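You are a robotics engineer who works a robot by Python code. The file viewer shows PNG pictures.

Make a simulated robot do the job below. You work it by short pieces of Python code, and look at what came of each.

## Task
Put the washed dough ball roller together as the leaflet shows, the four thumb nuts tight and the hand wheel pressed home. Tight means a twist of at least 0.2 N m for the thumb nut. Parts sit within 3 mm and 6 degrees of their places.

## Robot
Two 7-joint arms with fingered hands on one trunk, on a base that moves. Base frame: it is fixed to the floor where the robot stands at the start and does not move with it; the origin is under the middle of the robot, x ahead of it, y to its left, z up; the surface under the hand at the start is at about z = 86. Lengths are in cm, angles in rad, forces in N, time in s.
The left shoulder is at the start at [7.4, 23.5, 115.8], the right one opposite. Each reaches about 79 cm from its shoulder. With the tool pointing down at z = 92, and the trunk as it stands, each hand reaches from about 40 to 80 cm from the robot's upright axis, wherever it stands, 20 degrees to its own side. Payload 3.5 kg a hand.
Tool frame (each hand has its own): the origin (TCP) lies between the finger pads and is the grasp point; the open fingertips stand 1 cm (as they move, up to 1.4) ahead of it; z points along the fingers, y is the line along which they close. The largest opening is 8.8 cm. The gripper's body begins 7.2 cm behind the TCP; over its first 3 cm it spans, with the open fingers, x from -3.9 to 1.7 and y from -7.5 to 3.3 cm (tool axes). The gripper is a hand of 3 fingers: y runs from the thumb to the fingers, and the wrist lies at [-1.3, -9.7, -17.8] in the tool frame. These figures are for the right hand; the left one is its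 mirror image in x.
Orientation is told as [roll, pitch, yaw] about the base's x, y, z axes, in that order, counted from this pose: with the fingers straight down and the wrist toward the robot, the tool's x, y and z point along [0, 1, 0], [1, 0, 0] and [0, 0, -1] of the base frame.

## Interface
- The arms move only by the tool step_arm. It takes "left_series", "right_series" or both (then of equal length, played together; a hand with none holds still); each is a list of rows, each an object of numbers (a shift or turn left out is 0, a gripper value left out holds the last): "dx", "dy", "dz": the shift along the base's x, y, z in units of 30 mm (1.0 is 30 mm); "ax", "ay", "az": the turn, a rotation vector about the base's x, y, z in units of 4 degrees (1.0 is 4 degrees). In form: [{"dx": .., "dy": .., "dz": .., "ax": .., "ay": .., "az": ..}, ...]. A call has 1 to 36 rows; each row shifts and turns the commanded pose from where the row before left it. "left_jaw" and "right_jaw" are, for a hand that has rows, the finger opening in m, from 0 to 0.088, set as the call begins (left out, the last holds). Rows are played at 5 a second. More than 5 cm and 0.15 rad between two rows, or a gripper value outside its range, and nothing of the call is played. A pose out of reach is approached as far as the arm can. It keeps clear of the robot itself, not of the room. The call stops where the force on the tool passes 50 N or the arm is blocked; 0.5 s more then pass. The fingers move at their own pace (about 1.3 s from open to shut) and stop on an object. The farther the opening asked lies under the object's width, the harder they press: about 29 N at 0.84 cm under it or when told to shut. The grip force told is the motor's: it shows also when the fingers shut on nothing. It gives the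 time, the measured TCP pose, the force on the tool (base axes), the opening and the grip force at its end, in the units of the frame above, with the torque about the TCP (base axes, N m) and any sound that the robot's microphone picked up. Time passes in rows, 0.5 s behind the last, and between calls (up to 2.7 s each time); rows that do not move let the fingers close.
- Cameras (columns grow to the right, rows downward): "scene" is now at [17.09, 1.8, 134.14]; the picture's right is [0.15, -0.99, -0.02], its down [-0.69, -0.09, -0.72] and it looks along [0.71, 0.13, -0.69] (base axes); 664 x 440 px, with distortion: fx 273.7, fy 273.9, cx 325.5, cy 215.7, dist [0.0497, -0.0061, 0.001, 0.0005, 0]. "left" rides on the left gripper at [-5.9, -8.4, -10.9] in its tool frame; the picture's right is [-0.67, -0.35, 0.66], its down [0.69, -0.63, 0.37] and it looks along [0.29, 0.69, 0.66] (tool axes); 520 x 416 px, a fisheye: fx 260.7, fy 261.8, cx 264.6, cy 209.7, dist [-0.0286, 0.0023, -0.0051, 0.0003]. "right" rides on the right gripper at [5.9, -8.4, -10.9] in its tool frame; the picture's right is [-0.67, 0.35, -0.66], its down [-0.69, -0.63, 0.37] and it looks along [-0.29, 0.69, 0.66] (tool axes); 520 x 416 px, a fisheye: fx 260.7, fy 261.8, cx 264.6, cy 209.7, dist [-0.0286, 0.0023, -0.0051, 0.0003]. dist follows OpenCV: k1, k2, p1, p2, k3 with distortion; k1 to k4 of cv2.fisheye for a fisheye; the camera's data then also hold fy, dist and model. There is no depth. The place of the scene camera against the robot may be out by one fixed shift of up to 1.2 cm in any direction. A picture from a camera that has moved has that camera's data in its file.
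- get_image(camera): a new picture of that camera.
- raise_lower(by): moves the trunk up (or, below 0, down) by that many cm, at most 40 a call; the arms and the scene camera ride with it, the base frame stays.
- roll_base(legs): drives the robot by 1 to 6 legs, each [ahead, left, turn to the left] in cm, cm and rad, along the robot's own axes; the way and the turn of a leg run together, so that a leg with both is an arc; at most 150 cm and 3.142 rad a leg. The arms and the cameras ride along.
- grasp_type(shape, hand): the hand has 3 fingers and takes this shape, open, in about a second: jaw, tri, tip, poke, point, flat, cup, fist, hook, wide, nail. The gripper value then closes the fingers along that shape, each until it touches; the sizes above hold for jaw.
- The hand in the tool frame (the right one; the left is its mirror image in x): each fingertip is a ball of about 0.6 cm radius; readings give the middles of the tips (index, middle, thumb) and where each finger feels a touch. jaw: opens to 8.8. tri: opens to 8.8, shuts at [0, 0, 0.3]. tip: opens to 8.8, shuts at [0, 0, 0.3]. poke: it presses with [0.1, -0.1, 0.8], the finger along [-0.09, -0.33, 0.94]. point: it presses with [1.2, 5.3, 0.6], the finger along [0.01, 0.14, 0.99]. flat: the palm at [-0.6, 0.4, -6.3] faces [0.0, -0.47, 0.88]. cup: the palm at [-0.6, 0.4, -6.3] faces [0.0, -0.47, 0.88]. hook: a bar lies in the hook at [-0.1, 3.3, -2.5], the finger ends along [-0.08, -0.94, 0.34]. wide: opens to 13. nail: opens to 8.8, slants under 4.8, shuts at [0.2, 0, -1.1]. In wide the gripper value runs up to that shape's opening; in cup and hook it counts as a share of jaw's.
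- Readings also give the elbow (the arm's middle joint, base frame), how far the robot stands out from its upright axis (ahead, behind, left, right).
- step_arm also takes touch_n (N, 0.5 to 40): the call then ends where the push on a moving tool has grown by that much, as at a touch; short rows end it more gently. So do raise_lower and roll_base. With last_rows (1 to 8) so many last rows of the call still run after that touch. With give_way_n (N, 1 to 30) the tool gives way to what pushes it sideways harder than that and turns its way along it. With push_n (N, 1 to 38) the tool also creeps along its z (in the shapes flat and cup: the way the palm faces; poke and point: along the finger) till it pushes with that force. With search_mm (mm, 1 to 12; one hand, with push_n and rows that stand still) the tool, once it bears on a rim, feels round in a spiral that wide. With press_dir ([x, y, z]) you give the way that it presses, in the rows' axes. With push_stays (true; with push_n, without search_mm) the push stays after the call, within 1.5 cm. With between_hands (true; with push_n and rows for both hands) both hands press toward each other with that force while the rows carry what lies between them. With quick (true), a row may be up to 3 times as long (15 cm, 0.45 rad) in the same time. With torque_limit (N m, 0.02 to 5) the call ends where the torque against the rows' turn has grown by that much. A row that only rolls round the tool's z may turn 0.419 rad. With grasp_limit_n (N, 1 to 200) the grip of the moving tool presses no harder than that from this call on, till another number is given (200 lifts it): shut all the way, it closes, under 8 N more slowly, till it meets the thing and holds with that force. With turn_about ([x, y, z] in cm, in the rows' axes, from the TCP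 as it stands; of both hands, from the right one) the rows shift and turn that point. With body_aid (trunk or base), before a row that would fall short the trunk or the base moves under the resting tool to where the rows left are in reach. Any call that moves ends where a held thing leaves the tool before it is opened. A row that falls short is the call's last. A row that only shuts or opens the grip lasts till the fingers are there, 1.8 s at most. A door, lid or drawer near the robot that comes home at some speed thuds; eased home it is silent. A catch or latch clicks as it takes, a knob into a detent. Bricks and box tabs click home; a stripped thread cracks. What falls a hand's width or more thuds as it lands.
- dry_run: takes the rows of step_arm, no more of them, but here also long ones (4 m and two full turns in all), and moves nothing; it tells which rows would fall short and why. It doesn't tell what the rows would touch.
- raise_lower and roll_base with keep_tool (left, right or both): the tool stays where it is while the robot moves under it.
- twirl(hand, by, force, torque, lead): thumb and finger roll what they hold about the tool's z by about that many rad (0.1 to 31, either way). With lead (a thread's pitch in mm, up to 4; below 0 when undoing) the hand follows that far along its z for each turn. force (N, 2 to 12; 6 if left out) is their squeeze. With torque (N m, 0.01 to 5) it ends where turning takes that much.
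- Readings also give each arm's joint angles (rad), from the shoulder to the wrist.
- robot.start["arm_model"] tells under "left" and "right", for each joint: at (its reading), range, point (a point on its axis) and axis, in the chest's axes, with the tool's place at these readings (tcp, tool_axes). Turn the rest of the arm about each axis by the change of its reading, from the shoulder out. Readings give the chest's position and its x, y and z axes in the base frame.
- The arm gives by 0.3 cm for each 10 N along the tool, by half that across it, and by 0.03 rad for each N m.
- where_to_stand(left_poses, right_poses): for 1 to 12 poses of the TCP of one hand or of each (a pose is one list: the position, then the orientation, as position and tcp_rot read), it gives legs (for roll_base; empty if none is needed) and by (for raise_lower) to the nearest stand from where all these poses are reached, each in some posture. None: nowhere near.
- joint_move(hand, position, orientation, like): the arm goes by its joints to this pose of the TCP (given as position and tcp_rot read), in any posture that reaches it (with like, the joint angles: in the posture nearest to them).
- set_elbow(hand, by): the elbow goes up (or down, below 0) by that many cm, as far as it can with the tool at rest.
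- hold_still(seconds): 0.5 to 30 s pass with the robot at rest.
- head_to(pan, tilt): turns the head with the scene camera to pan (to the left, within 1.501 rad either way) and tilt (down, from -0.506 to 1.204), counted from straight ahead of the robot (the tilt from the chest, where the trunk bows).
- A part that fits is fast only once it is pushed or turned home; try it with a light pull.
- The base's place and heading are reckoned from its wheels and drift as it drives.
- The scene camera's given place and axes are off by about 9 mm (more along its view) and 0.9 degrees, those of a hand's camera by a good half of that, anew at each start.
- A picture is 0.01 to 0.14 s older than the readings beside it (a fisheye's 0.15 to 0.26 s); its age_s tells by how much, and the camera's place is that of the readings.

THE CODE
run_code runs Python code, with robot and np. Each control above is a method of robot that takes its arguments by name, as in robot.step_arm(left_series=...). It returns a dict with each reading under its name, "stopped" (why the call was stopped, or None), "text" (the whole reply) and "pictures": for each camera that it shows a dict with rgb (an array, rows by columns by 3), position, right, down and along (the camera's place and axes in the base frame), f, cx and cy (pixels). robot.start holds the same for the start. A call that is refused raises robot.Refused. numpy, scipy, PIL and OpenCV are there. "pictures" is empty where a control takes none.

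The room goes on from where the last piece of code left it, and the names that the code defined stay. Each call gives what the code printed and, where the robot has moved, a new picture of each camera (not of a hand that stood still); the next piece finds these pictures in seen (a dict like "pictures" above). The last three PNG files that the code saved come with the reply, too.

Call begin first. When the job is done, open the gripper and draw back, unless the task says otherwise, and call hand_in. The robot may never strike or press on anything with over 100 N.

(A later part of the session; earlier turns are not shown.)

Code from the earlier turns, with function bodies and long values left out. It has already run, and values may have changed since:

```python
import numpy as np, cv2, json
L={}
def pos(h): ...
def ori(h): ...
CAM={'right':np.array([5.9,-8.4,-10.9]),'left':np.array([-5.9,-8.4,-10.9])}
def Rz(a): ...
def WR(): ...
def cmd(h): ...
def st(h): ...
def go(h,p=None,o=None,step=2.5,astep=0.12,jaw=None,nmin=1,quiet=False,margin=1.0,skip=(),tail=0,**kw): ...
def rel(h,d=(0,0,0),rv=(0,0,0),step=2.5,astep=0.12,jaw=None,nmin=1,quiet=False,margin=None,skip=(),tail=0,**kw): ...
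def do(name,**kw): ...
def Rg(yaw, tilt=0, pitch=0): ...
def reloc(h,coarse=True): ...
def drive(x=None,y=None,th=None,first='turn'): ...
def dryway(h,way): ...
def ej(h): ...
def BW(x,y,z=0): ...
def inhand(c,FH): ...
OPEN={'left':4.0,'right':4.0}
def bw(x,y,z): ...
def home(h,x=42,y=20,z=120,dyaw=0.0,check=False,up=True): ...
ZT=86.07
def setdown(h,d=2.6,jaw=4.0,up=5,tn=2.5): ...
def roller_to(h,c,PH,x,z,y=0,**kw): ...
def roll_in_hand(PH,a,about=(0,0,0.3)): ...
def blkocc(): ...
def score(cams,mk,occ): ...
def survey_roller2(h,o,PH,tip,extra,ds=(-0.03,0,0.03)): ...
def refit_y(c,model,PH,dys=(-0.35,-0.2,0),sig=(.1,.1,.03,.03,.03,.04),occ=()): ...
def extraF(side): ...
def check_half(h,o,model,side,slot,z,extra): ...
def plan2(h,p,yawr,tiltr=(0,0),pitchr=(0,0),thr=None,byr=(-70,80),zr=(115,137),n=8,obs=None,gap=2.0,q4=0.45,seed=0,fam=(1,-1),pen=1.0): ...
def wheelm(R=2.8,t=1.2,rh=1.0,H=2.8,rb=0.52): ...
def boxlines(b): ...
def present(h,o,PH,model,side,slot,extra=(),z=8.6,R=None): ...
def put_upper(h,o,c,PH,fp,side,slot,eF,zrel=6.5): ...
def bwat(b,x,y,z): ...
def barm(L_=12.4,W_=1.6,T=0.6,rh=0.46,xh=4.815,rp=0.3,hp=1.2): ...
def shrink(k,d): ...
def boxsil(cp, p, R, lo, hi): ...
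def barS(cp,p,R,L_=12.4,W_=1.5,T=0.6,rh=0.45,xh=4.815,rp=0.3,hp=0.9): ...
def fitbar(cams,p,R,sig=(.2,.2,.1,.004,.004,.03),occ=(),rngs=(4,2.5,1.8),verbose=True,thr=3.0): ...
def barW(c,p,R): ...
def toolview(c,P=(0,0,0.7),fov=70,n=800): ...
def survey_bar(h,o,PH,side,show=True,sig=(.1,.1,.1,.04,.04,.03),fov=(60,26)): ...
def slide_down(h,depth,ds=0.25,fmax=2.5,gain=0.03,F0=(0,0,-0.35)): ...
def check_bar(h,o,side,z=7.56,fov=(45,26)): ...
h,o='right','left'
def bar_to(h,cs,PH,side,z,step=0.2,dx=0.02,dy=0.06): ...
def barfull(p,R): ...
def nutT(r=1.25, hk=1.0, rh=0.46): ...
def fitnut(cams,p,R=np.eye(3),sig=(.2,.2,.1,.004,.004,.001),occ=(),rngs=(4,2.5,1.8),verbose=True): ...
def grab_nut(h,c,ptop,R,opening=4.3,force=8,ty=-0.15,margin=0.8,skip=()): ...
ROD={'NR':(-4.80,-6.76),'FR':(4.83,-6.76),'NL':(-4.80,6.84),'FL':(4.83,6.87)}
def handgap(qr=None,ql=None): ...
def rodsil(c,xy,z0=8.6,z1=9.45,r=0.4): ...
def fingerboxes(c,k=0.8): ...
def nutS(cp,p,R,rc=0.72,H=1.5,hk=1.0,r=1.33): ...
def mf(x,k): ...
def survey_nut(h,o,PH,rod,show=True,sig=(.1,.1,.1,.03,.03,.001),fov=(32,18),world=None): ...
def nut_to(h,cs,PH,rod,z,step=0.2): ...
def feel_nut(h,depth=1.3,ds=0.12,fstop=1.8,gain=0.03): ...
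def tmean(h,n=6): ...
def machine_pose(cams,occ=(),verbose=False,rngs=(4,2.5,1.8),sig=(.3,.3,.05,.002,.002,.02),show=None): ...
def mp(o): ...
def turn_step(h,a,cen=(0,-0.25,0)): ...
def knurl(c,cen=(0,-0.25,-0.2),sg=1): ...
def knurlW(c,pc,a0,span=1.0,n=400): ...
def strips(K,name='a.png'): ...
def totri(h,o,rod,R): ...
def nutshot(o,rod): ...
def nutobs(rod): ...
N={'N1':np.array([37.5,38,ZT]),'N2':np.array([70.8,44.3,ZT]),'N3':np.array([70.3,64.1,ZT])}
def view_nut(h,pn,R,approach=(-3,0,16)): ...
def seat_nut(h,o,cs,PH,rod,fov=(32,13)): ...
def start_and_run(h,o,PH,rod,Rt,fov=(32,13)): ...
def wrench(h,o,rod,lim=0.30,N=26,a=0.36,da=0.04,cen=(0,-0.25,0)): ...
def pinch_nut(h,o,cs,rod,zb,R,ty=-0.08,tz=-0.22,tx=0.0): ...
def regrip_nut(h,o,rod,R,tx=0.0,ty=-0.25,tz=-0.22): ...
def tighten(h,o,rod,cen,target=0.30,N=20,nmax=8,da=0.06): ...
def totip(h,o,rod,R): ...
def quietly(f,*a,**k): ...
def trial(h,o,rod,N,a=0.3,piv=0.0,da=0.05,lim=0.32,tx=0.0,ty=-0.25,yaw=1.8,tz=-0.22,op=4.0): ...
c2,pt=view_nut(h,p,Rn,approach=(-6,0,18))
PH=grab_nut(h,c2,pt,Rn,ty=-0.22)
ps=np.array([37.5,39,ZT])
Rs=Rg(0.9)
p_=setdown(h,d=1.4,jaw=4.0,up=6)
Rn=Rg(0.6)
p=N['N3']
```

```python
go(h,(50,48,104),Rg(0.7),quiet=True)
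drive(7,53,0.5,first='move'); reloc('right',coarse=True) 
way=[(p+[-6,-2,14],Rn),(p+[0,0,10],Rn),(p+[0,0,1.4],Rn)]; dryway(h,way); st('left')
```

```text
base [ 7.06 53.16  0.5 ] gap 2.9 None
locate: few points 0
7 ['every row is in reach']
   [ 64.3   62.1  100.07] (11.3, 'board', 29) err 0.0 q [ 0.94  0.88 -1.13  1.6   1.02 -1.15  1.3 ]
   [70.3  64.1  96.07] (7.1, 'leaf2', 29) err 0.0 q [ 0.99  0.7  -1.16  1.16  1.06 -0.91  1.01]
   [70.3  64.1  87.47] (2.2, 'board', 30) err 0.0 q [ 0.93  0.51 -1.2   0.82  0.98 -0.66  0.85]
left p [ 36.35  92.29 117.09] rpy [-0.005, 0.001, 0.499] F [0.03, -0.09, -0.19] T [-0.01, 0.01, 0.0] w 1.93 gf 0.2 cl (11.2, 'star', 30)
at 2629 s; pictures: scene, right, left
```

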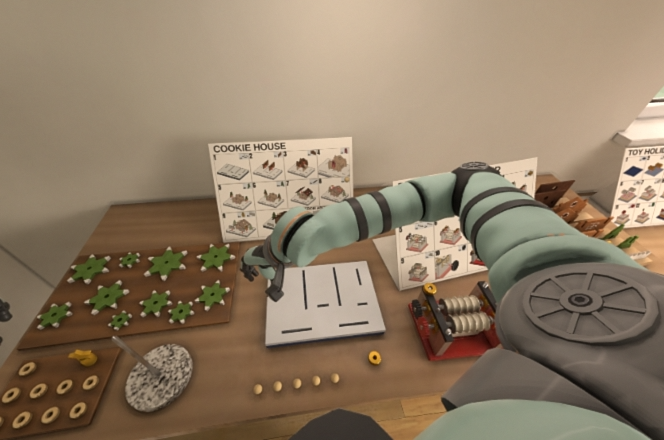

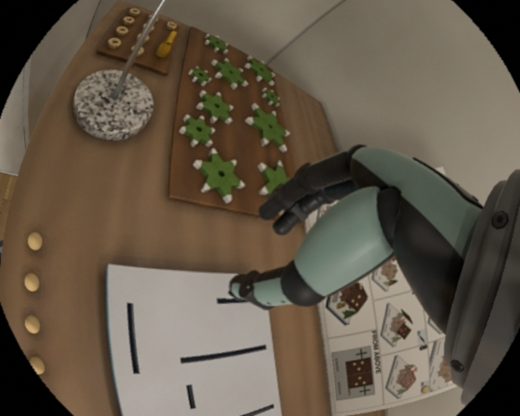

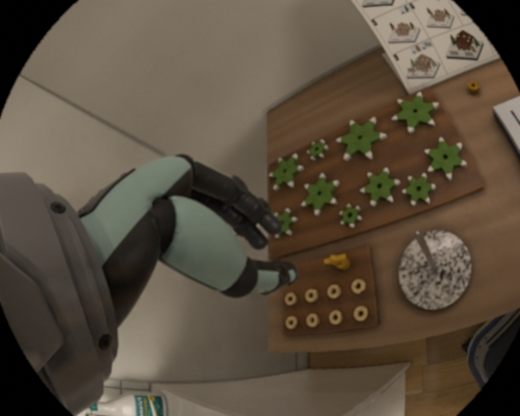

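```python
c2,pt=view_nut(h,p,Rn,approach=(-6,-2,14))
```

```text
right p [70.32 64.13 91.08] rpy [-0.002, -0.003, 0.605] F [0.5, -0.3, 0.5] T [0.01, -0.02, -0.01] w 4.09 gf 0.0 cl (3.7, 'board', 30)
   q [0.949, 0.611, -1.187, 1.005, 0.988, -0.778, 0.948] elbow [ 47.72  35.38 120.18]
mfit n 112 of 116 med|r| 0.41 x [0.019, -0.047, 0.0, 0.0, -0.0, 0.0]
mfit n 240 of 251 med|r| 0.43 x [0.069, 0.056, -0.05, 0.0, -0.001, 0.0]
[69.85 63.89 87.6 ]
at 2635 s; pictures: scene, right, a.png
```

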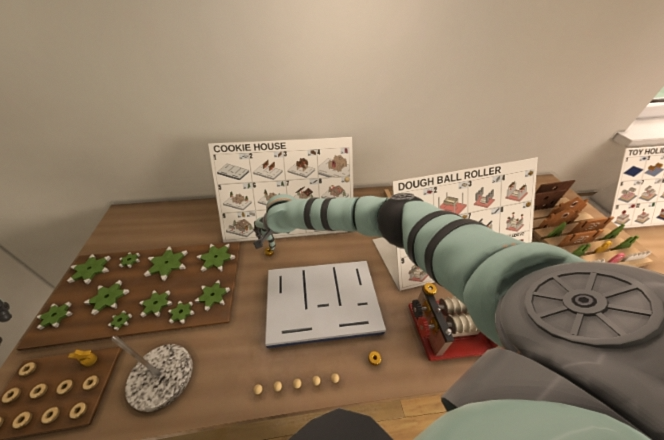

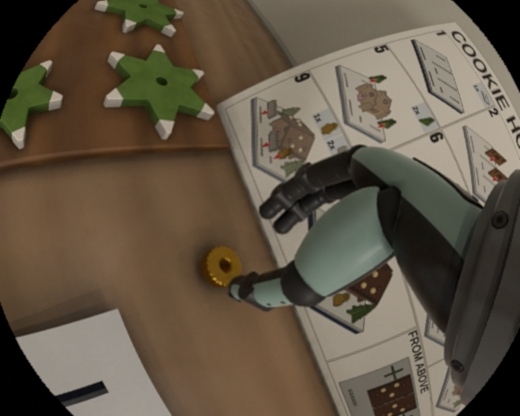

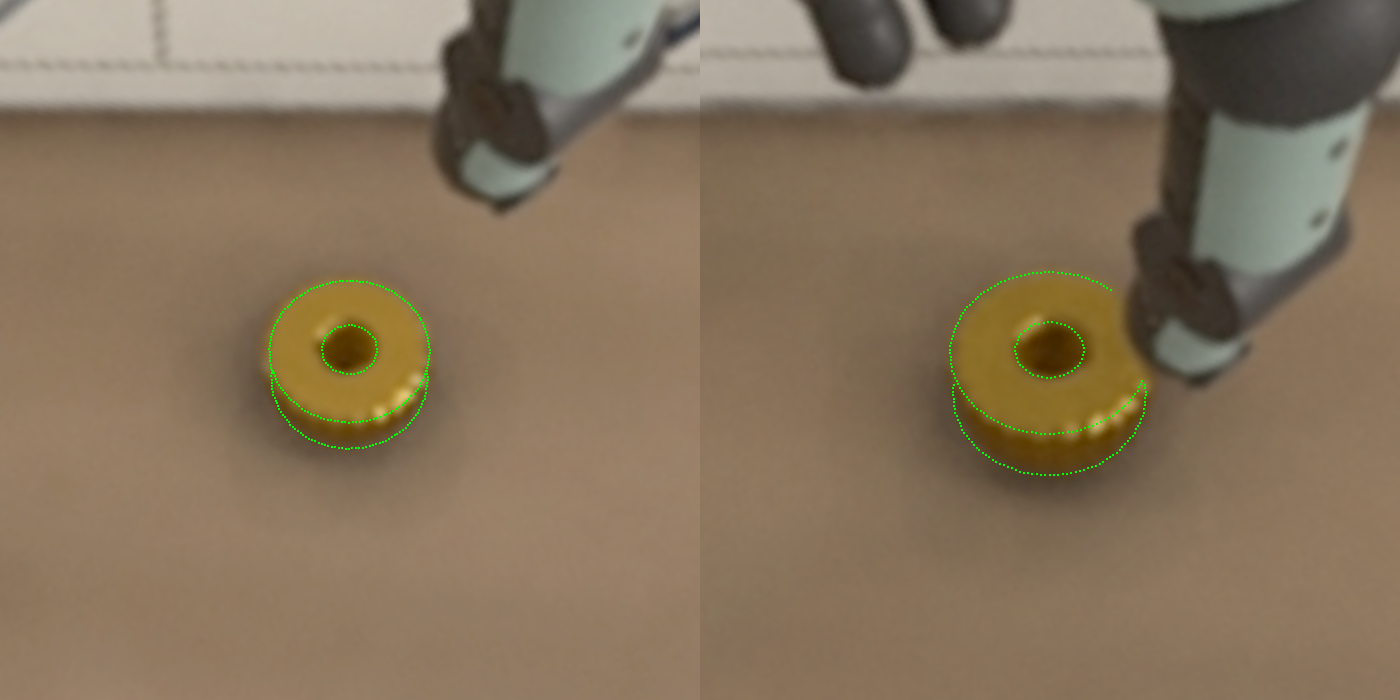

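```python
PH=grab_nut(h,c2,pt,Rn,ty=-0.22)
assert PH is not None and 1.4<L['right_gripper_width']<2.1
rel(h,(0,0,8),step=1.5,margin=0.8,quiet=True)
go(h,bw(45,-20,110),Rg(L['base'][2]+0.3)); ej(h)
drive(1,-9,1.0,first='move'); reloc('right'); st(h); print(L.get('right_touch'))
```

```text
last [ 0.06 -0.13 -1.8 ]
right p [70.21 64.   87.35] rpy [0.002, -0.001, 0.595] F [-0.3, 0.2, 0.6] T [0.03, 0.01, -0.01] w 4.09 gf 0.2 cl (1.8, 'board', 30)
right p [70.08 64.06 87.35] rpy [0.002, -0.001, 0.595] F [0.08, -0.01, 0.13] T [0.02, -0.04, -0.02] w 1.93 gf 7.5 cl (1.8, 'board', 30)
   tips [[0.77, 1.48, 0.33], [-0.64, 1.46, 0.31], [-0.04, -1.84, 0.33]] ['right_touch: [[0.65, 1.2, 0.19], [-0.61, 1.11, 0.26], [0.02, -1.29, 0.38]]']
mfit n 83 of 84 med|r| 0.55 x [0.107, 0.086, 0.001, -0.0, -0.002, 0.0]
PH [ 0.01 -0.11 -0.17]
right p [ 56.23  57.19 110.05] rpy [-0.002, 0.004, 0.8] F [0.1, 0.0, -0.4] T [-0.04, 0.02, -0.01] w 1.96 gf 7.8 cl (20.5, 'gusL', 8)
   q [0.977, 1.208, -1.054, 2.119, 1.253, -1.272, 1.3] elbow [ 48.12  20.79 130.55]
base [ 0.61 -9.35  1.  ] gap 10.1 None
reloc right n 77 rms 0.11 [-0.13  0.77 -0.  ] [ 0.04 -0.05  0.48]
W [-0.433, 0.4254, -0.0307] base [ 0.65 -8.87  1.01]
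right p [ 41.48  18.33 110.01] rpy [0.001, 0.004, 1.3] F [0.08, 0.22, -0.68] T [-0.02, -0.02, 0.0] w 1.96 gf 7.9 cl (12.8, 'nutNR', 30)
[[0.54, 1.18, 0.27], [-0.53, 1.15, 0.32], [0.12, -1.36, 0.28]]
at 2652 s; pictures: scene, right, left, a.png
```

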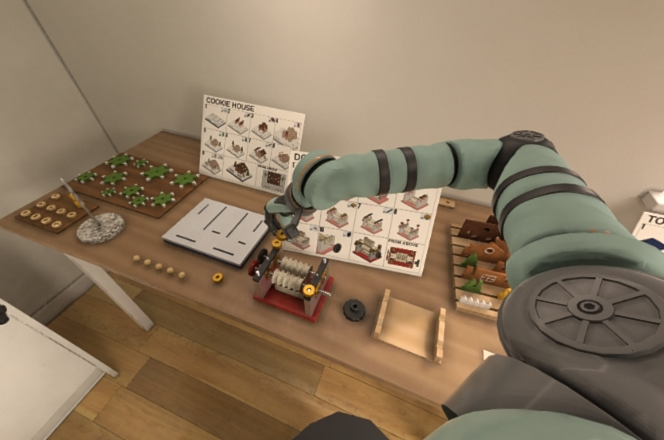

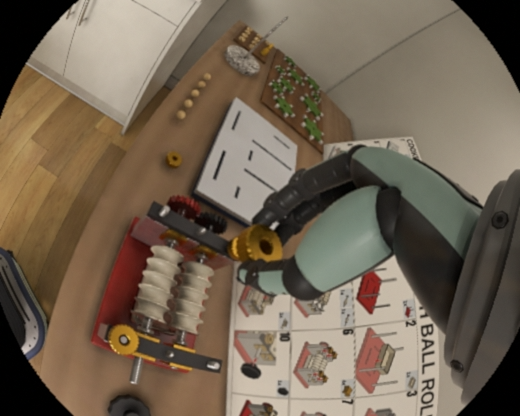

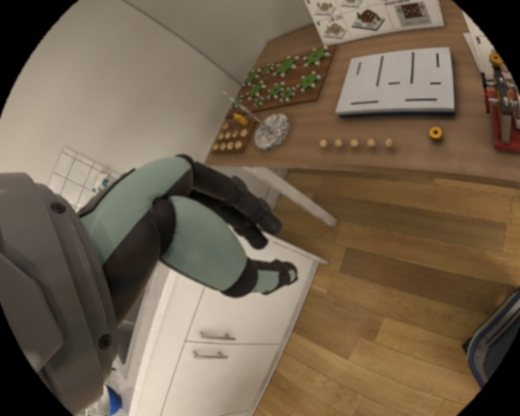

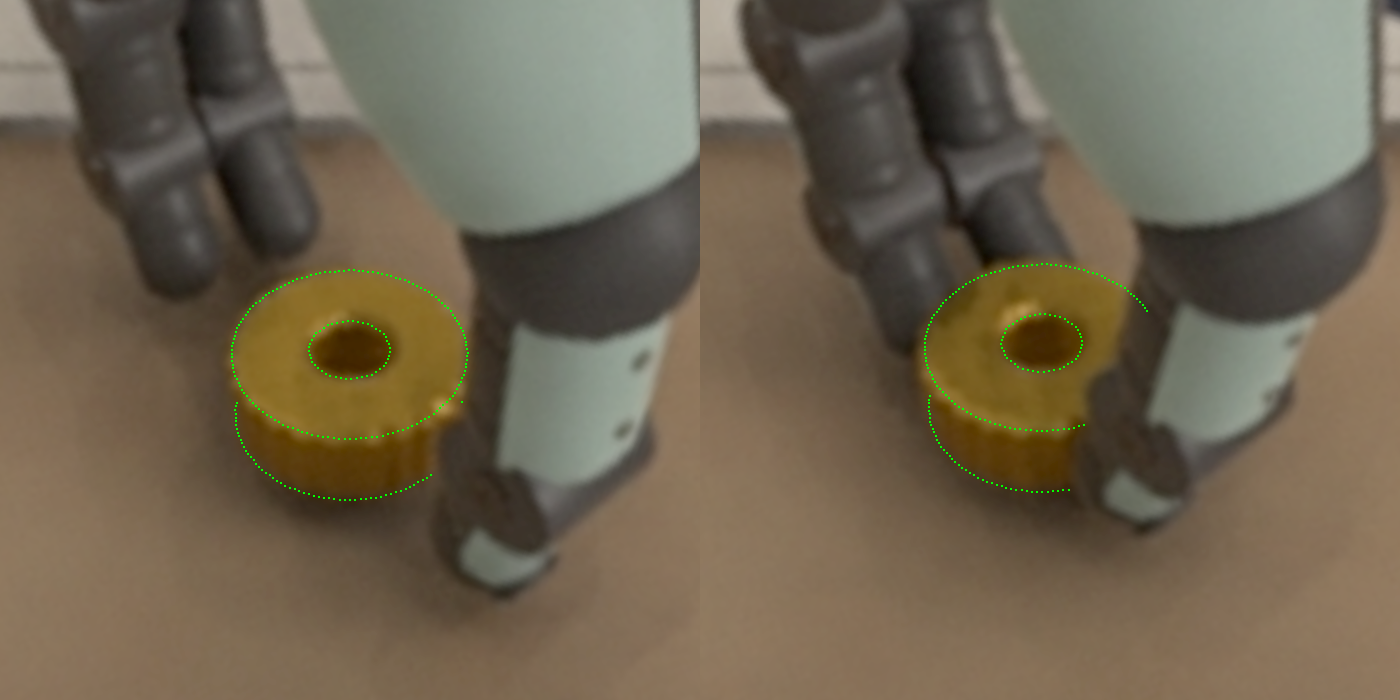

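```python
rod='FR'; rx,ry=ROD[rod]; Rn=Rg(1.7)
go(h,BW(rx,ry,15.5),Rn,quiet=True)
Ro=Rg(0.0,0,0.3); cp=BW(-23.8,ry+8,14.5); po=cp-Ro@CAM[o]; print(po)
go(o,po+[-5,3,10],Ro,quiet=True); go(o,po,Ro,step=1.5); ej(o); print(handgap())
go(h,BW(rx,ry,12.6)-Rn@PH[0],Rn,step=1); ej(h)
cs,PH,b=survey_nut(h,o,PH,rod,fov=(32,13))
```

```text
[30.35 24.67 93.97]
left p [30.49 24.73 93.83] rpy [-0.001, -0.302, 0.0] F [-0.4, -0.2, -0.2] T [0.0, -0.02, 0.0] w 1.93 gf 0.1 cl (3.5, 'fL', 29)
   q [1.044, 0.478, -1.532, 1.506, 0.429, -0.429, 1.068] elbow [-10.01  31.75 120.07]
(16.7, np.int64(27), np.int64(23))
right p [47.88 11.58 99.81] rpy [-0.003, -0.005, 1.699] F [0.0, 0.1, -0.2] T [-0.01, 0.04, -0.01] w 1.97 gf 8.7 cl (3.2, 'FR', 29)
   q [0.705, 1.354, -1.105, 1.894, 1.44, -0.628, 0.211] elbow [ 51.46 -24.61 129.27]
  nut bottom [-0.11  0.13 10.89] axis [0.028, -0.01] PH [-0.04 -0.14 -0.22] F [0.17, -0.06, -0.58]
at 2661 s; pictures: scene, right, left, a.png
```

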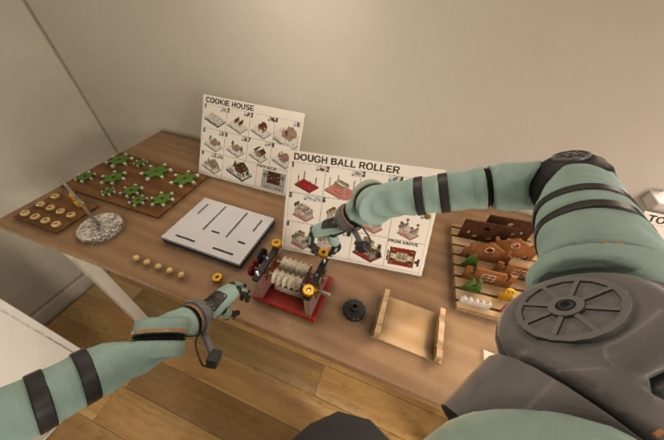

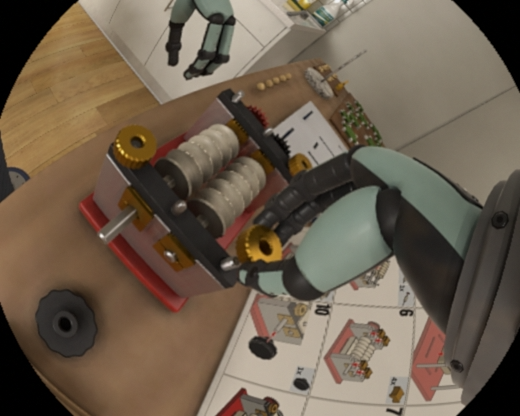

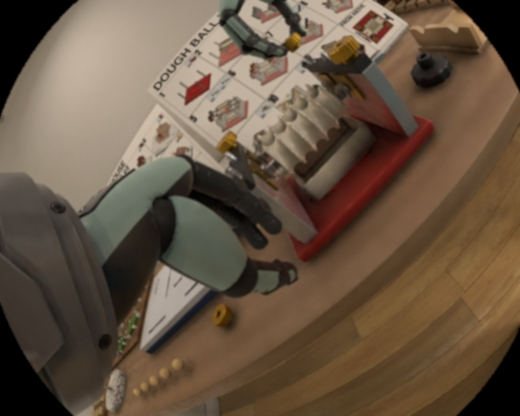

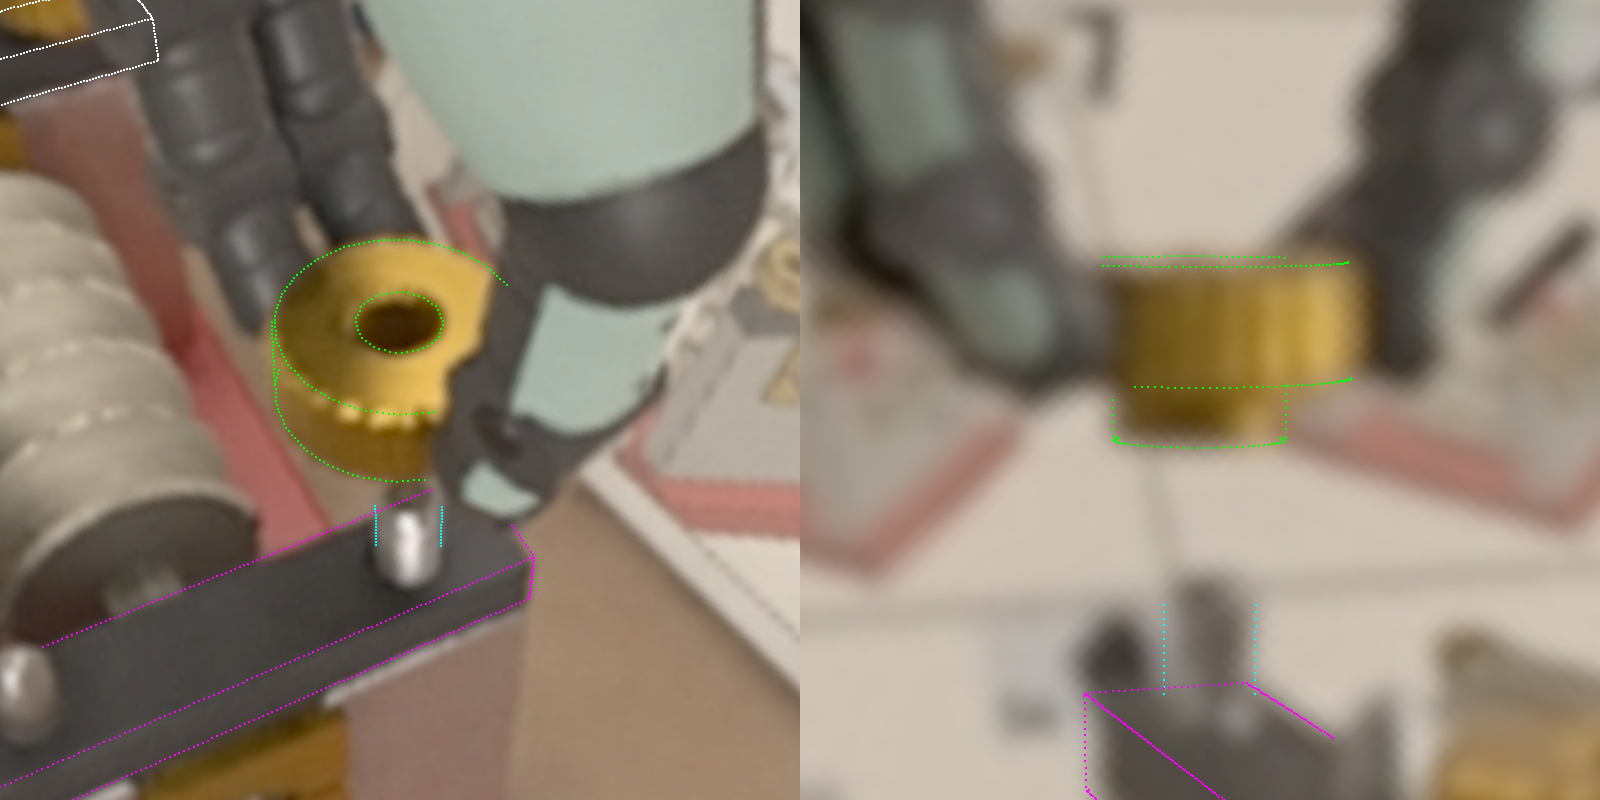

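```python
cs,PH,b,F0=seat_nut(h,o,cs,PH,rod)
```

```text
nut bottom [-0.02 -0.01 10.19] axis [0.005, -0.001] PH [-0.03 -0.15 -0.22] F [0.14, 0.37, -0.26]
  nut bottom [-0.02  0.03  9.86] axis [0.01, -0.004] PH [-0.03 -0.16 -0.23] F [-0.11, -0.15, -0.13]
  d 0.12 dF [0.23 0.23 0.12] z 98.63
  d 0.24 dF [ 0.21  0.36 -0.19] z 98.48
  d 0.36 dF [-0.06  0.12  0.22] z 98.56
  d 0.48 dF [ 0.63 -0.12  0.17] z 98.22
  d 0.60 dF [ 0.09 -0.11  0.09] z 98.26
  d 0.72 dF [-0.2   0.16  0.03] z 98.02
  d 0.84 dF [ 0.17 -0.88  0.52] z 98.04
  d 0.96 dF [1.49 0.68 2.35] z 97.86
  nut bottom [-0.06 -0.08  9.03] axis [-0.006, -0.001] PH [ 0.05 -0.15 -0.23] F [1.28, 0.76, 1.68]
at 2681 s; pictures: scene, right, a.png
```

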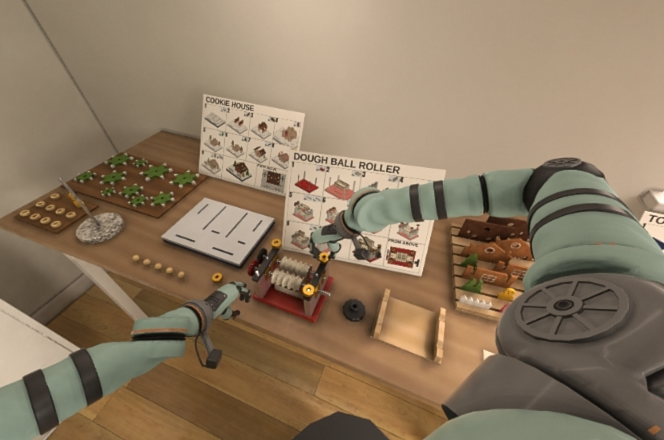

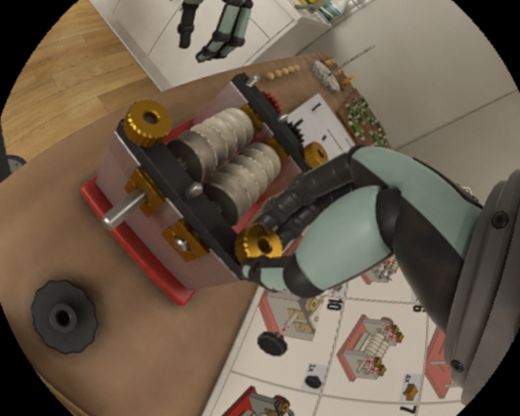

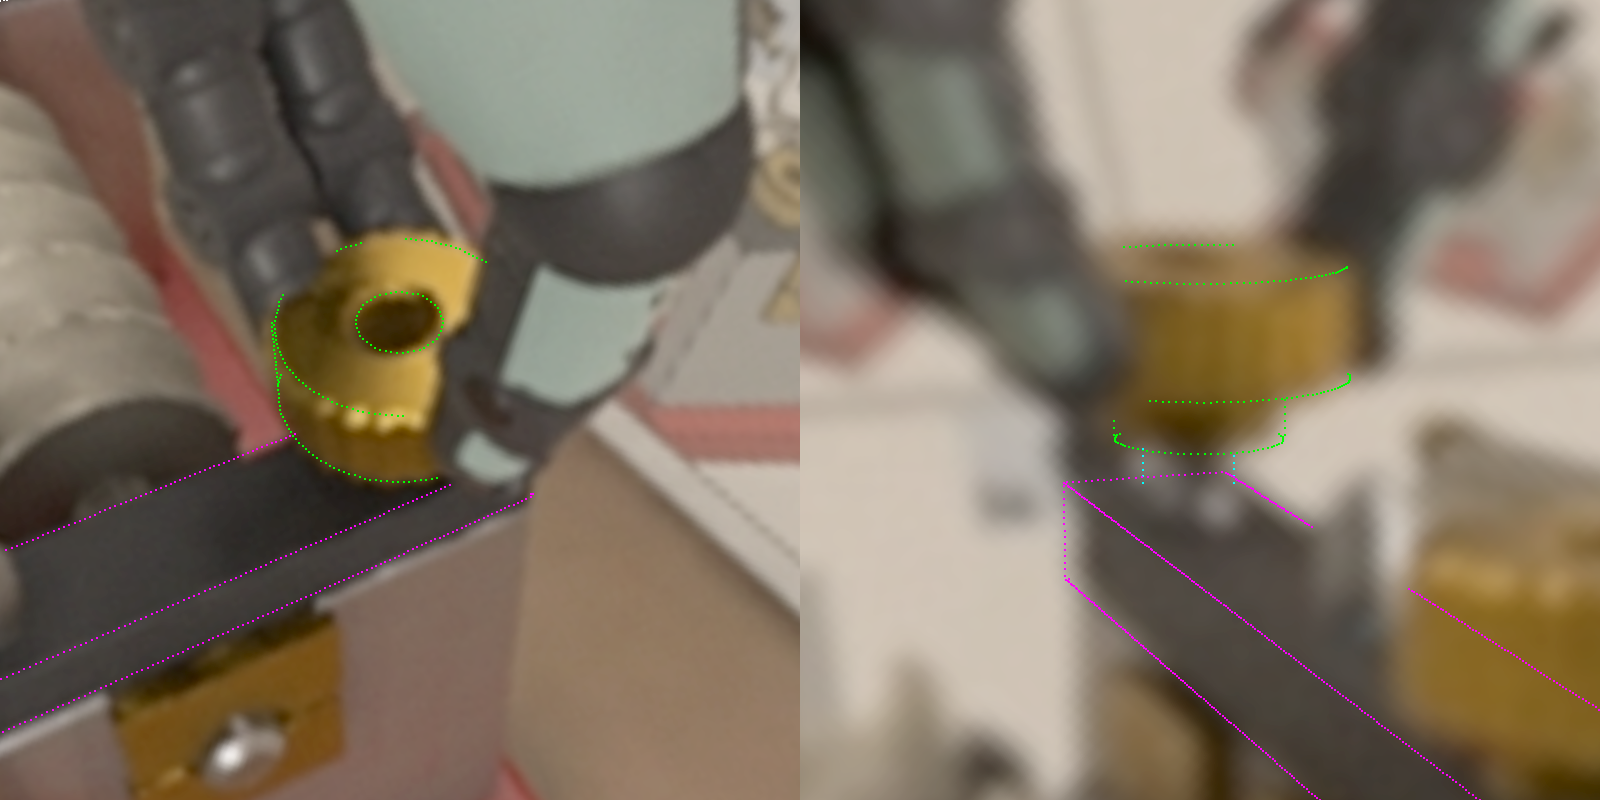

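```python
cs,P,b=start_and_run(h,o,PH,rod,Rg(1.6))
```

```text
right p [48.14 11.27 97.79] rpy [-0.031, 0.012, 0.998] F [0.6, -0.4, 2.9] T [0.01, 0.01, 0.03] w 1.49 gf 8.1 cl (1.6, 'FR', 29)
right p [ 48.13  11.61 102.09] rpy [-0.034, 0.014, 0.997] F [0.4, -0.7, 0.6] T [-0.02, -0.04, 0.0] w 3.61 gf 0.0 cl (4.9, 'FR', 29)
  nut bottom [-0.07 -0.04  8.98] axis [0.003, -0.016] PH [ 0.23 -0.13  4.12] F [-0.02, 0.11, 0.03]
  nut bottom [-0.06 -0.03  8.98] axis [0.036, -0.002] PH [-0.1  -0.02  1.41] F [-0.06, -0.11, 0.01]
  nut bottom [-0.07 -0.03  8.98] axis [0.041, -0.002] PH [-0.08 -0.21 -0.21] F [-0.22, -0.05, 0.17]
  nut bottom [-0.06 -0.03  8.97] axis [0.034, -0.011] PH [ 0.08 -0.13 -0.15] F [-0.17, -0.28, 0.07]
  nut bottom [-0.06 -0.04  8.98] axis [0.037, -0.002] PH [ 0.   -0.02 -0.3 ] F [0.19, -0.08, -0.24]
  >> fingers rolled: 11.99 | strokes: 19
right p [48.14 11.35 97.4 ] rpy [0.005, -0.001, 1.603] F [0.29, 0.27, 0.05] T [-0.02, 0.02, -0.01] w 2.91 gf 0.1 cl (1.1, 'FR', 29)
  nut bottom [-0.07 -0.04  8.64] axis [0.033, 0.004] PH [ 0.01 -0.03 -0.25] F [0.01, 0.32, 0.03]
  >> fingers rolled: 6.929 | strokes: 10 | stopped: the twist at the wrist rose to the torque asked for
right p [48.01 11.35 97.27] rpy [0.011, -0.001, 1.602] F [-0.2, -0.1, 0.1] T [0.02, -0.01, 0.0] w 4.33 gf 0.1 cl (1.1, 'FR', 29)
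  nut bottom [-0.03 -0.02  8.47] axis [0.008, 0.003] PH [ 0.03 -0.06 -0.24] F [-0.06, -0.29, -0.11]
at 2773 s; pictures: scene, right, a.png
```

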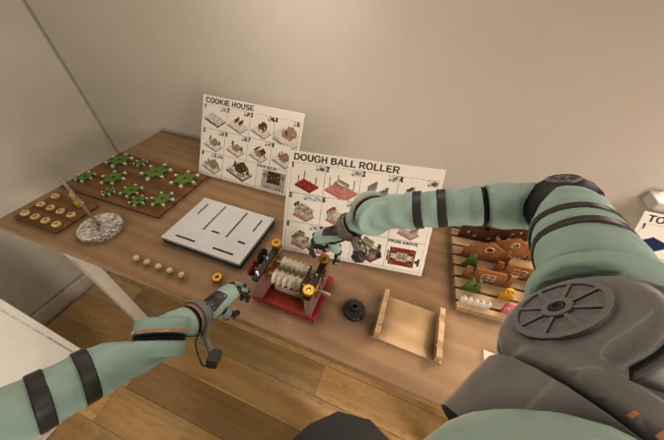

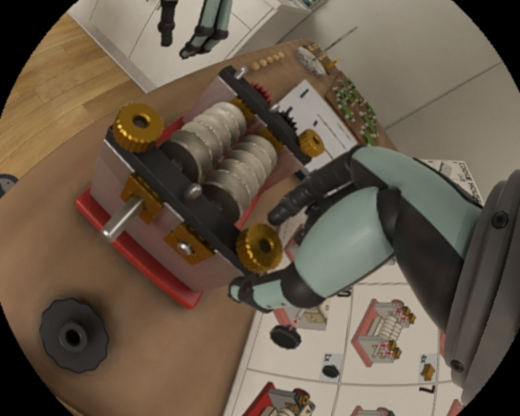

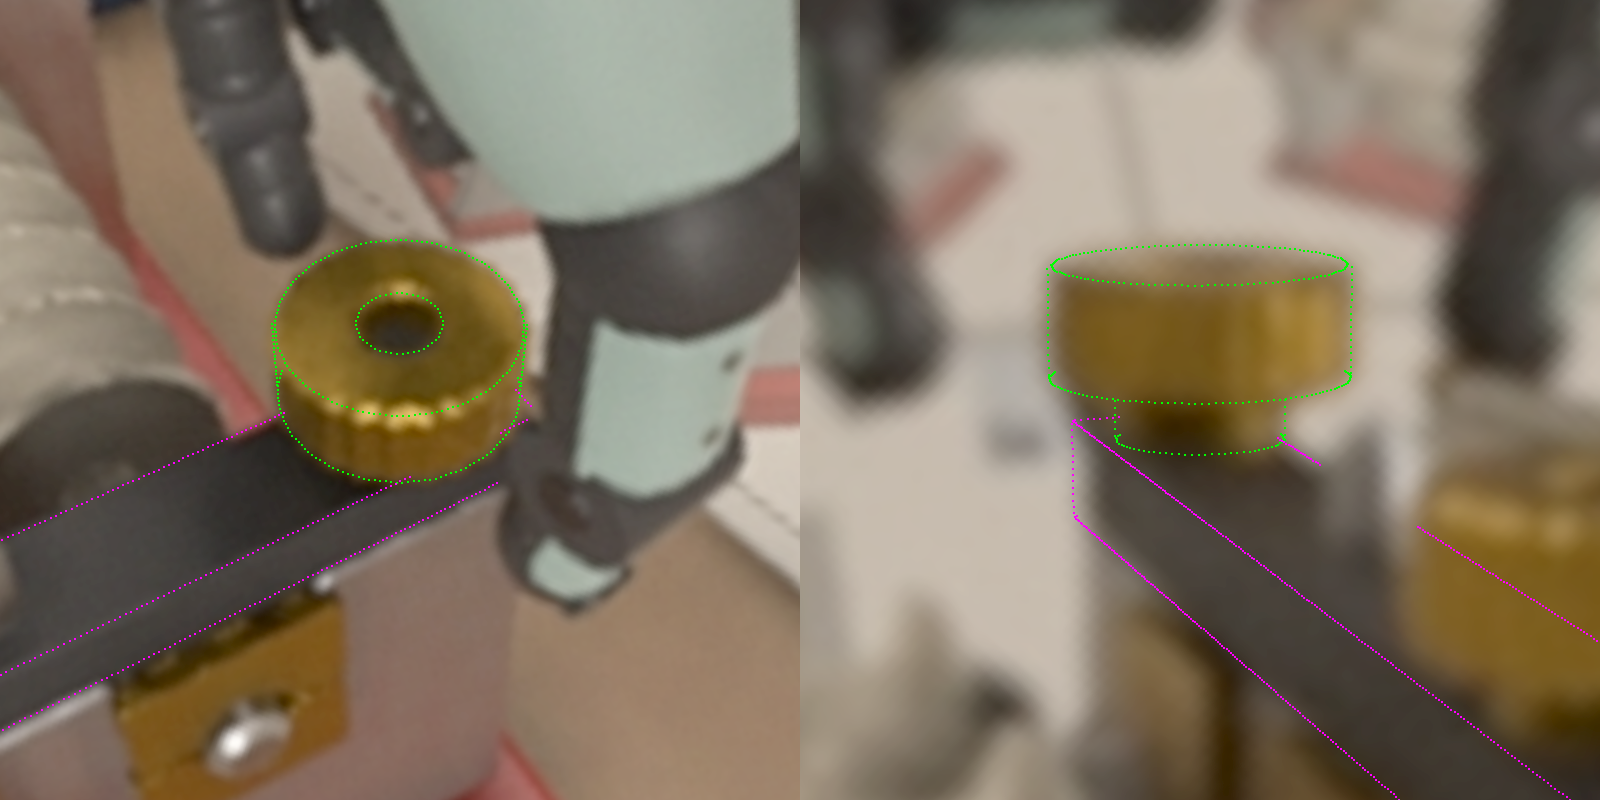

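```python
def trial(h,o,rod,N,a=0.3,piv=0.0,da=0.05,lim=0.33,tx=0.0,ty=-0.25,yaw=1.8,tz=-0.22,op=4.0,K=None):
    cs,P,b=quietly(regrip_nut,h,o,rod,Rg(yaw),tx=tx,ty=ty,tz=tz); cen=P[0]
    if K is not None:
        pc=inhand(cs[0],P)[0]; K.append(knurlW(cs[0],pc,yaw+np.arctan2(5.9,-8.4)-0.1,span=0.9))
    if N==0: return
    rel(h,jaw=0,nmin=12,grasp_limit_n=N,quiet=True)
    for k in range(3):
        if L[h+'_gripper_force']>0.92*N: break
        do('hold_still',seconds=0.8)
    tips0=np.array(L[h+'_fingertips']); F0=ori(h).T@WR()@np.array(L[h+'_mean force']); y0=L[h+'_tcp_rot'][2]; g0=L[h+'_gripper_force']
    R=cmd(h)[1]; c_=R@np.array([cen[0],cen[1]+piv,0]); d=c_-Rz(-a)@c_
    r=quietly(rel,h,d,rv=(0,0,-a),astep=da,torque_limit=lim); F=WR()@np.array(L[h+'_ft_force']); tips=np.array(L[h+'_fingertips'])
    t1=L[h+'_ft_torque'][2]; w=L[h+'_gripper_width']; ang=y0-L[h+'_tcp_rot'][2]
    do('hold_still',seconds=0.5); t2=L[h+'_ft_torque'][2]; cr=np.cross(ori(h)@cen/100,F)[2]
    print('N %d/%.0f piv %.1f a %.2f'%(N,g0,piv,ang),'T %.2f %.2f'%(t1-cr,t2-cr),'F0',F0.round(1),'F',(ori(h).T@F).round(1),'x0',tips0[:,0],'x',tips[:,0],'w',w,r['stopped'] or '', [l for l in r['text'].split('\n') if 'sound' in l or 'heard' in l])
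    rel(h,jaw=op,nmin=5,quiet=True); OPEN[h]=op; return (t1+t2)/2-cr,r['stopped']
rel(h,(0,0,3),step=0.8,quiet=True); do('grasp_type',shape='tri',hand=h); OPEN[h]=4.0; go(h,BW(rx,ry,11),Rg(1.8),jaw=4.0,nmin=6,quiet=True,margin=None)
K=[]
for i in range(3):
    t,s=trial(h,o,rod,18,a=0.5,da=0.07,K=K)
    if t>0.27 or s: break
trial(h,o,rod,0,K=K); strips(K)
```

```text
N 18/17 piv 0.0 a 0.49 T 0.17 0.27 F0 [ 0.3 -0.4 -0.1] F [ 2.7 -4.1 -0.5] x0 [ 0.83 -0.69  0.  ] x [ 0.77 -0.69 -0.26] w 1.56  []
N 18/12 piv 0.0 a 0.50 T 0.22 0.20 F0 [-0.7 -0.3 -0. ] F [ 2.3 -0.7 -0. ] x0 [ 0.64 -0.78 -0.09] x [ 0.8  -0.78 -0.36] w 1.69  []
N 18/18 piv 0.0 a 0.49 T 0.26 0.25 F0 [-0.6  0.4  0.1] F [ 1.7 -0.3  0.1] x0 [ 0.77 -0.66 -0.09] x [ 0.86 -0.7  -0.09] w 1.6  []
at 2832 s; pictures: scene, right, a.png
```

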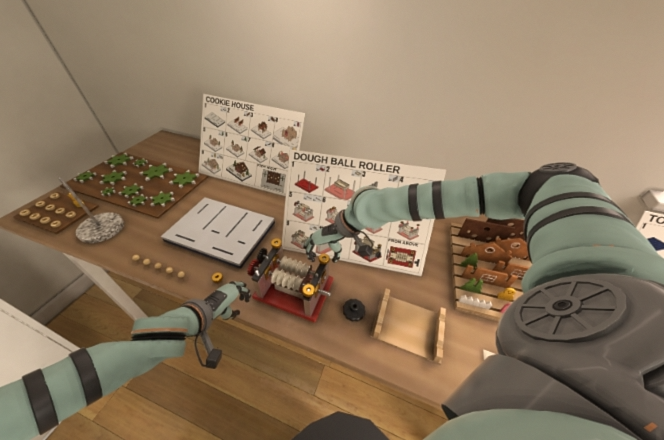

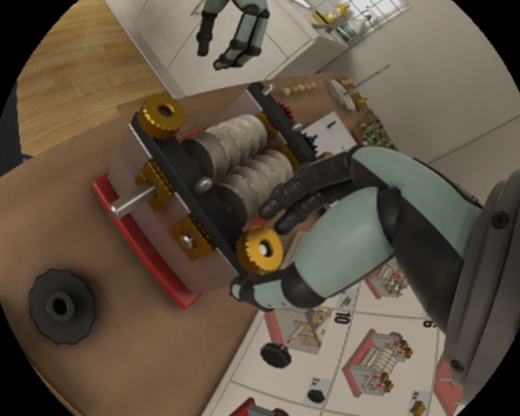

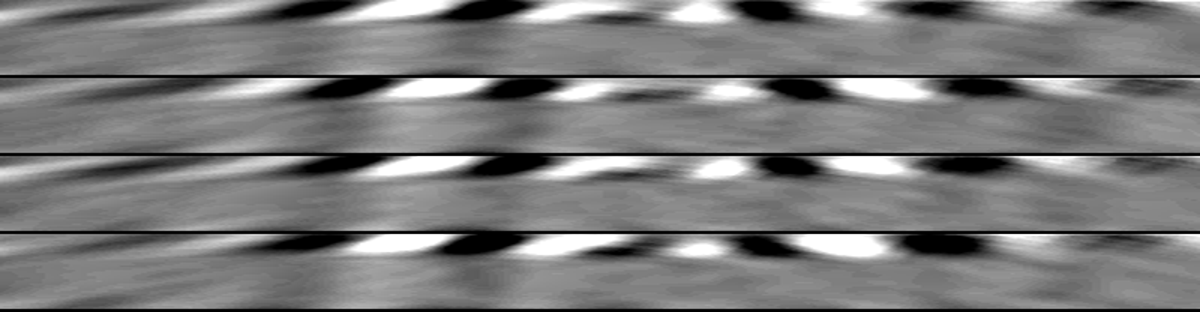

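```python
K=K[-1:]; K0=[]
for i in range(3):
    t,s=trial(h,o,rod,20,a=0.52,da=0.07,K=K0 if i==0 else K)
    if t>0.27 or s: break
trial(h,o,rod,0,K=K); strips(K)
```

```text
N 20/18 piv 0.0 a 0.51 T 0.15 0.16 F0 [-0.8  0.3  0.1] F [3.  0.1 0.3] x0 [ 0.74 -0.73 -0.1 ] x [ 0.85 -0.95  0.3 ] w 1.5  []
N 20/20 piv 0.0 a 0.52 T 0.30 0.30 F0 [-0.2 -1.1 -0. ] F [-3.4 -3.4  0.4] x0 [ 0.81 -0.66 -0.06] x [ 0.76 -0.95 -0.24] w 1.47  []
at 2874 s; pictures: scene, a.png
```

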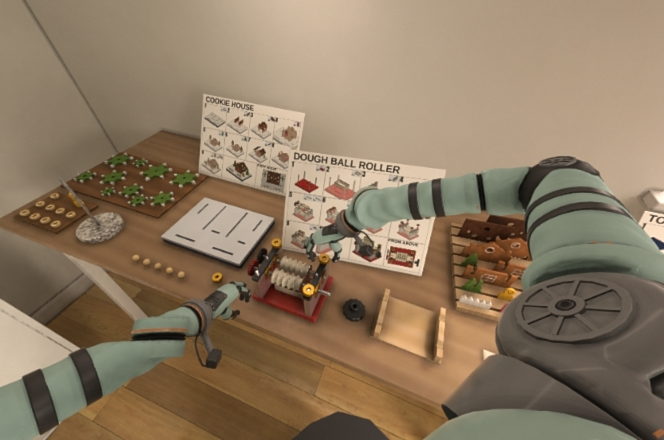

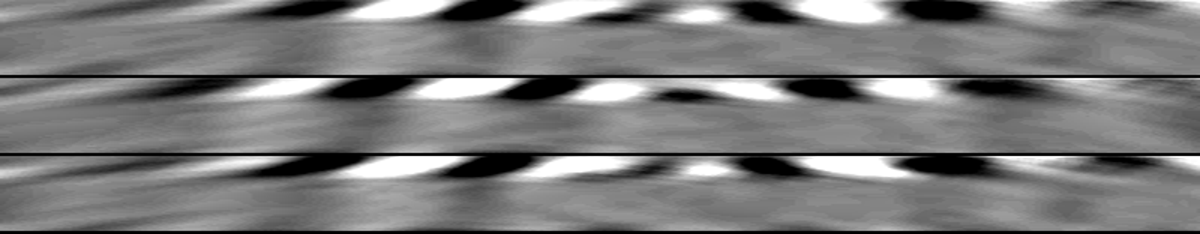

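```python
nutobs('FR'); rel(h,(0,0,4),step=0.6,touch_n=4,quiet=True); rel(h,(0,0,5),quiet=True)
go(o,pos(o)+[-5,3,10],quiet=True); home('left',x=45,z=117)
go(h,bw(48,-19,108),Rg(L['base'][2]+0.3),quiet=True)
drive(1,-3,None); reloc('right')
Rn=Rg(0.9); c2,pt=view_nut(h,np.array([37.5,38.9,ZT]),Rn,approach=(0,0,18))
```

```text
left p [  7.81  39.72 116.86] rpy [-0.002, -0.002, 1.005] F [0.0, -0.7, -0.1] T [0.01, -0.03, 0.0] w 1.93 gf 0.0 cl (37.4, 'barL', 29)
   q [1.642, 1.286, -1.634, 2.185, 1.386, -1.29, 1.815] elbow [-25.99  34.09 143.  ]
base [ 0.61 -3.46  1.  ] gap 10.0 None
reloc right n 57 rms 0.11 [-0.1  -0.07  0.08] [ 0.01 -0.06 -0.16]
W [-0.5844, 0.4475, -0.0334] base [ 0.29 -3.64  1.  ]
right p [37.52 38.6  91.27] rpy [-0.005, -0.005, 0.899] F [-0.6, 0.4, 0.3] T [0.01, 0.02, 0.03] w 4.17 gf 0.2 cl (4.0, 'board', 29)
   q [0.995, 0.452, -1.319, 1.248, 0.796, -1.236, 1.74] elbow [ 41.54   4.25 119.03]
mfit n 127 of 129 med|r| 0.38 x [0.045, -0.005, -0.001, 0.0, -0.0, 0.0]
mfit n 246 of 264 med|r| 0.34 x [0.04, 0.018, -0.05, 0.0, -0.0, 0.0]
[37.17 38.75 87.6 ]
at 2892 s; pictures: scene, right, left, a.png
```

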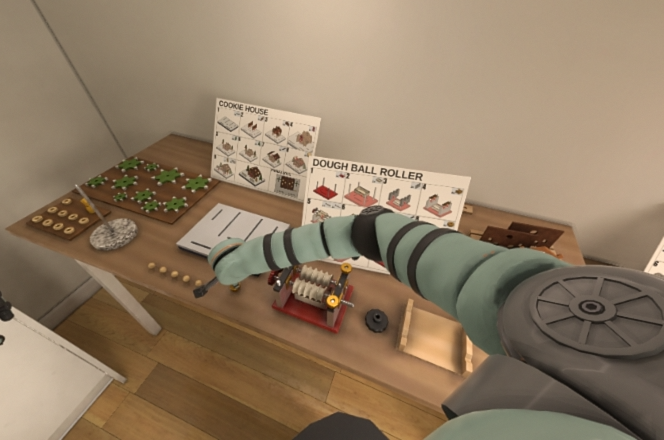

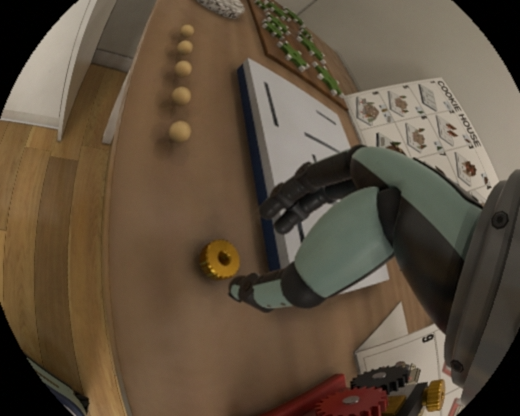

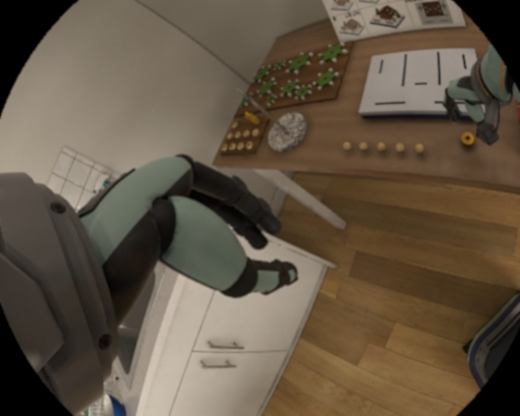

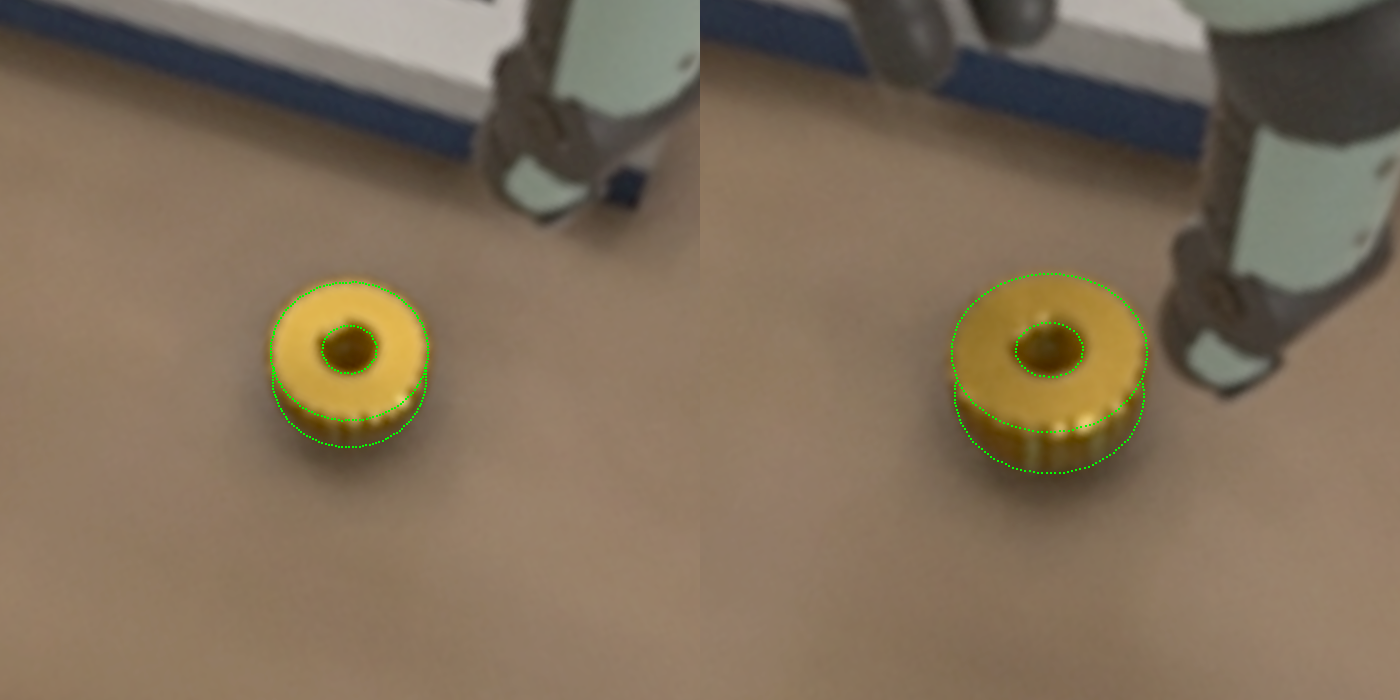

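```python
PH=grab_nut(h,c2,pt,Rn,ty=-0.22)
assert PH is not None and 1.4<L['right_gripper_width']<2.1
rel(h,(0,0,17),step=2,margin=0.8,quiet=True)
rod='NL'; rx,ry=ROD[rod]; Rn=Rg(1.7)
go(h,BW(rx,ry,15.5),Rn,quiet=True)
Ro=Rg(0.0,0,0.3); cp=BW(-24.3,ry+5,14.0); po=cp-Ro@CAM[o]; print(po)
go(o,po+[-7,4,8],Ro,quiet=True); print(handgap()); go(o,po,Ro,step=1.5); ej(o); print(handgap())
go(h,BW(rx,ry,12.6)-Rn@PH[0],Rn,step=1); ej(h); print(handgap())
cs,PH,b=survey_nut(h,o,PH,rod,fov=(32,18))
```

```text
last [ 0.03  0.03 -1.8 ]
right p [37.36 38.94 87.28] rpy [-0.001, 0.004, 0.905] F [-0.7, 1.0, 0.3] T [0.0, -0.01, 0.02] w 4.17 gf 0.1 cl (2.5, 'board', 29)
right p [37.37 38.95 87.28] rpy [-0.001, 0.004, 0.905] F [-0.09, 0.27, 0.0] T [0.01, 0.01, 0.01] w 1.97 gf 8.4 cl (2.5, 'board', 29)
   tips [[0.75, 1.46, 0.23], [-0.64, 1.58, 0.28], [-0.01, -1.81, 0.22]] ['right_touch: [[0.52, 1.31, 0.24], [-0.52, 1.17, 0.32], [0.11, -1.34, 0.25]]']
mfit n 79 of 82 med|r| 0.59 x [0.045, 0.087, 0.002, 0.0, -0.003, 0.0]
PH [-0.08 -0.04 -0.2 ]
[29.59 35.25 93.47]
(14.2, np.int64(27), np.int64(27))
left p [29.33 35.14 93.4 ] rpy [0.004, -0.303, -0.0] F [-0.2, -0.4, -0.1] T [-0.02, 0.0, -0.01] w 1.93 gf 0.1 cl (8.6, 'gears', 27)
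   q [1.079, 0.527, -1.583, 1.419, 0.442, -0.269, 1.007] elbow [-10.28  38.64 121.64]
(8.0, np.int64(29), np.int64(23))
right p [37.88 24.66 99.87] rpy [0.002, -0.003, 1.702] F [-0.1, 0.5, -0.7] T [-0.02, -0.01, -0.01] w 1.91 gf 7.7 cl (3.0, 'NL', 29)
   q [0.895, 1.086, -1.25, 1.96, 1.087, -0.843, 0.789] elbow [ 51.12  -9.95 125.97]
(7.4, np.int64(27), np.int64(23))
  nut bottom [ 0.03  0.03 11.17] axis [0.011, -0.02] PH [-0.11 -0.07 -0.28] F [0.04, -0.2, -0.4]
at 2911 s; pictures: scene, right, left, a.png
```

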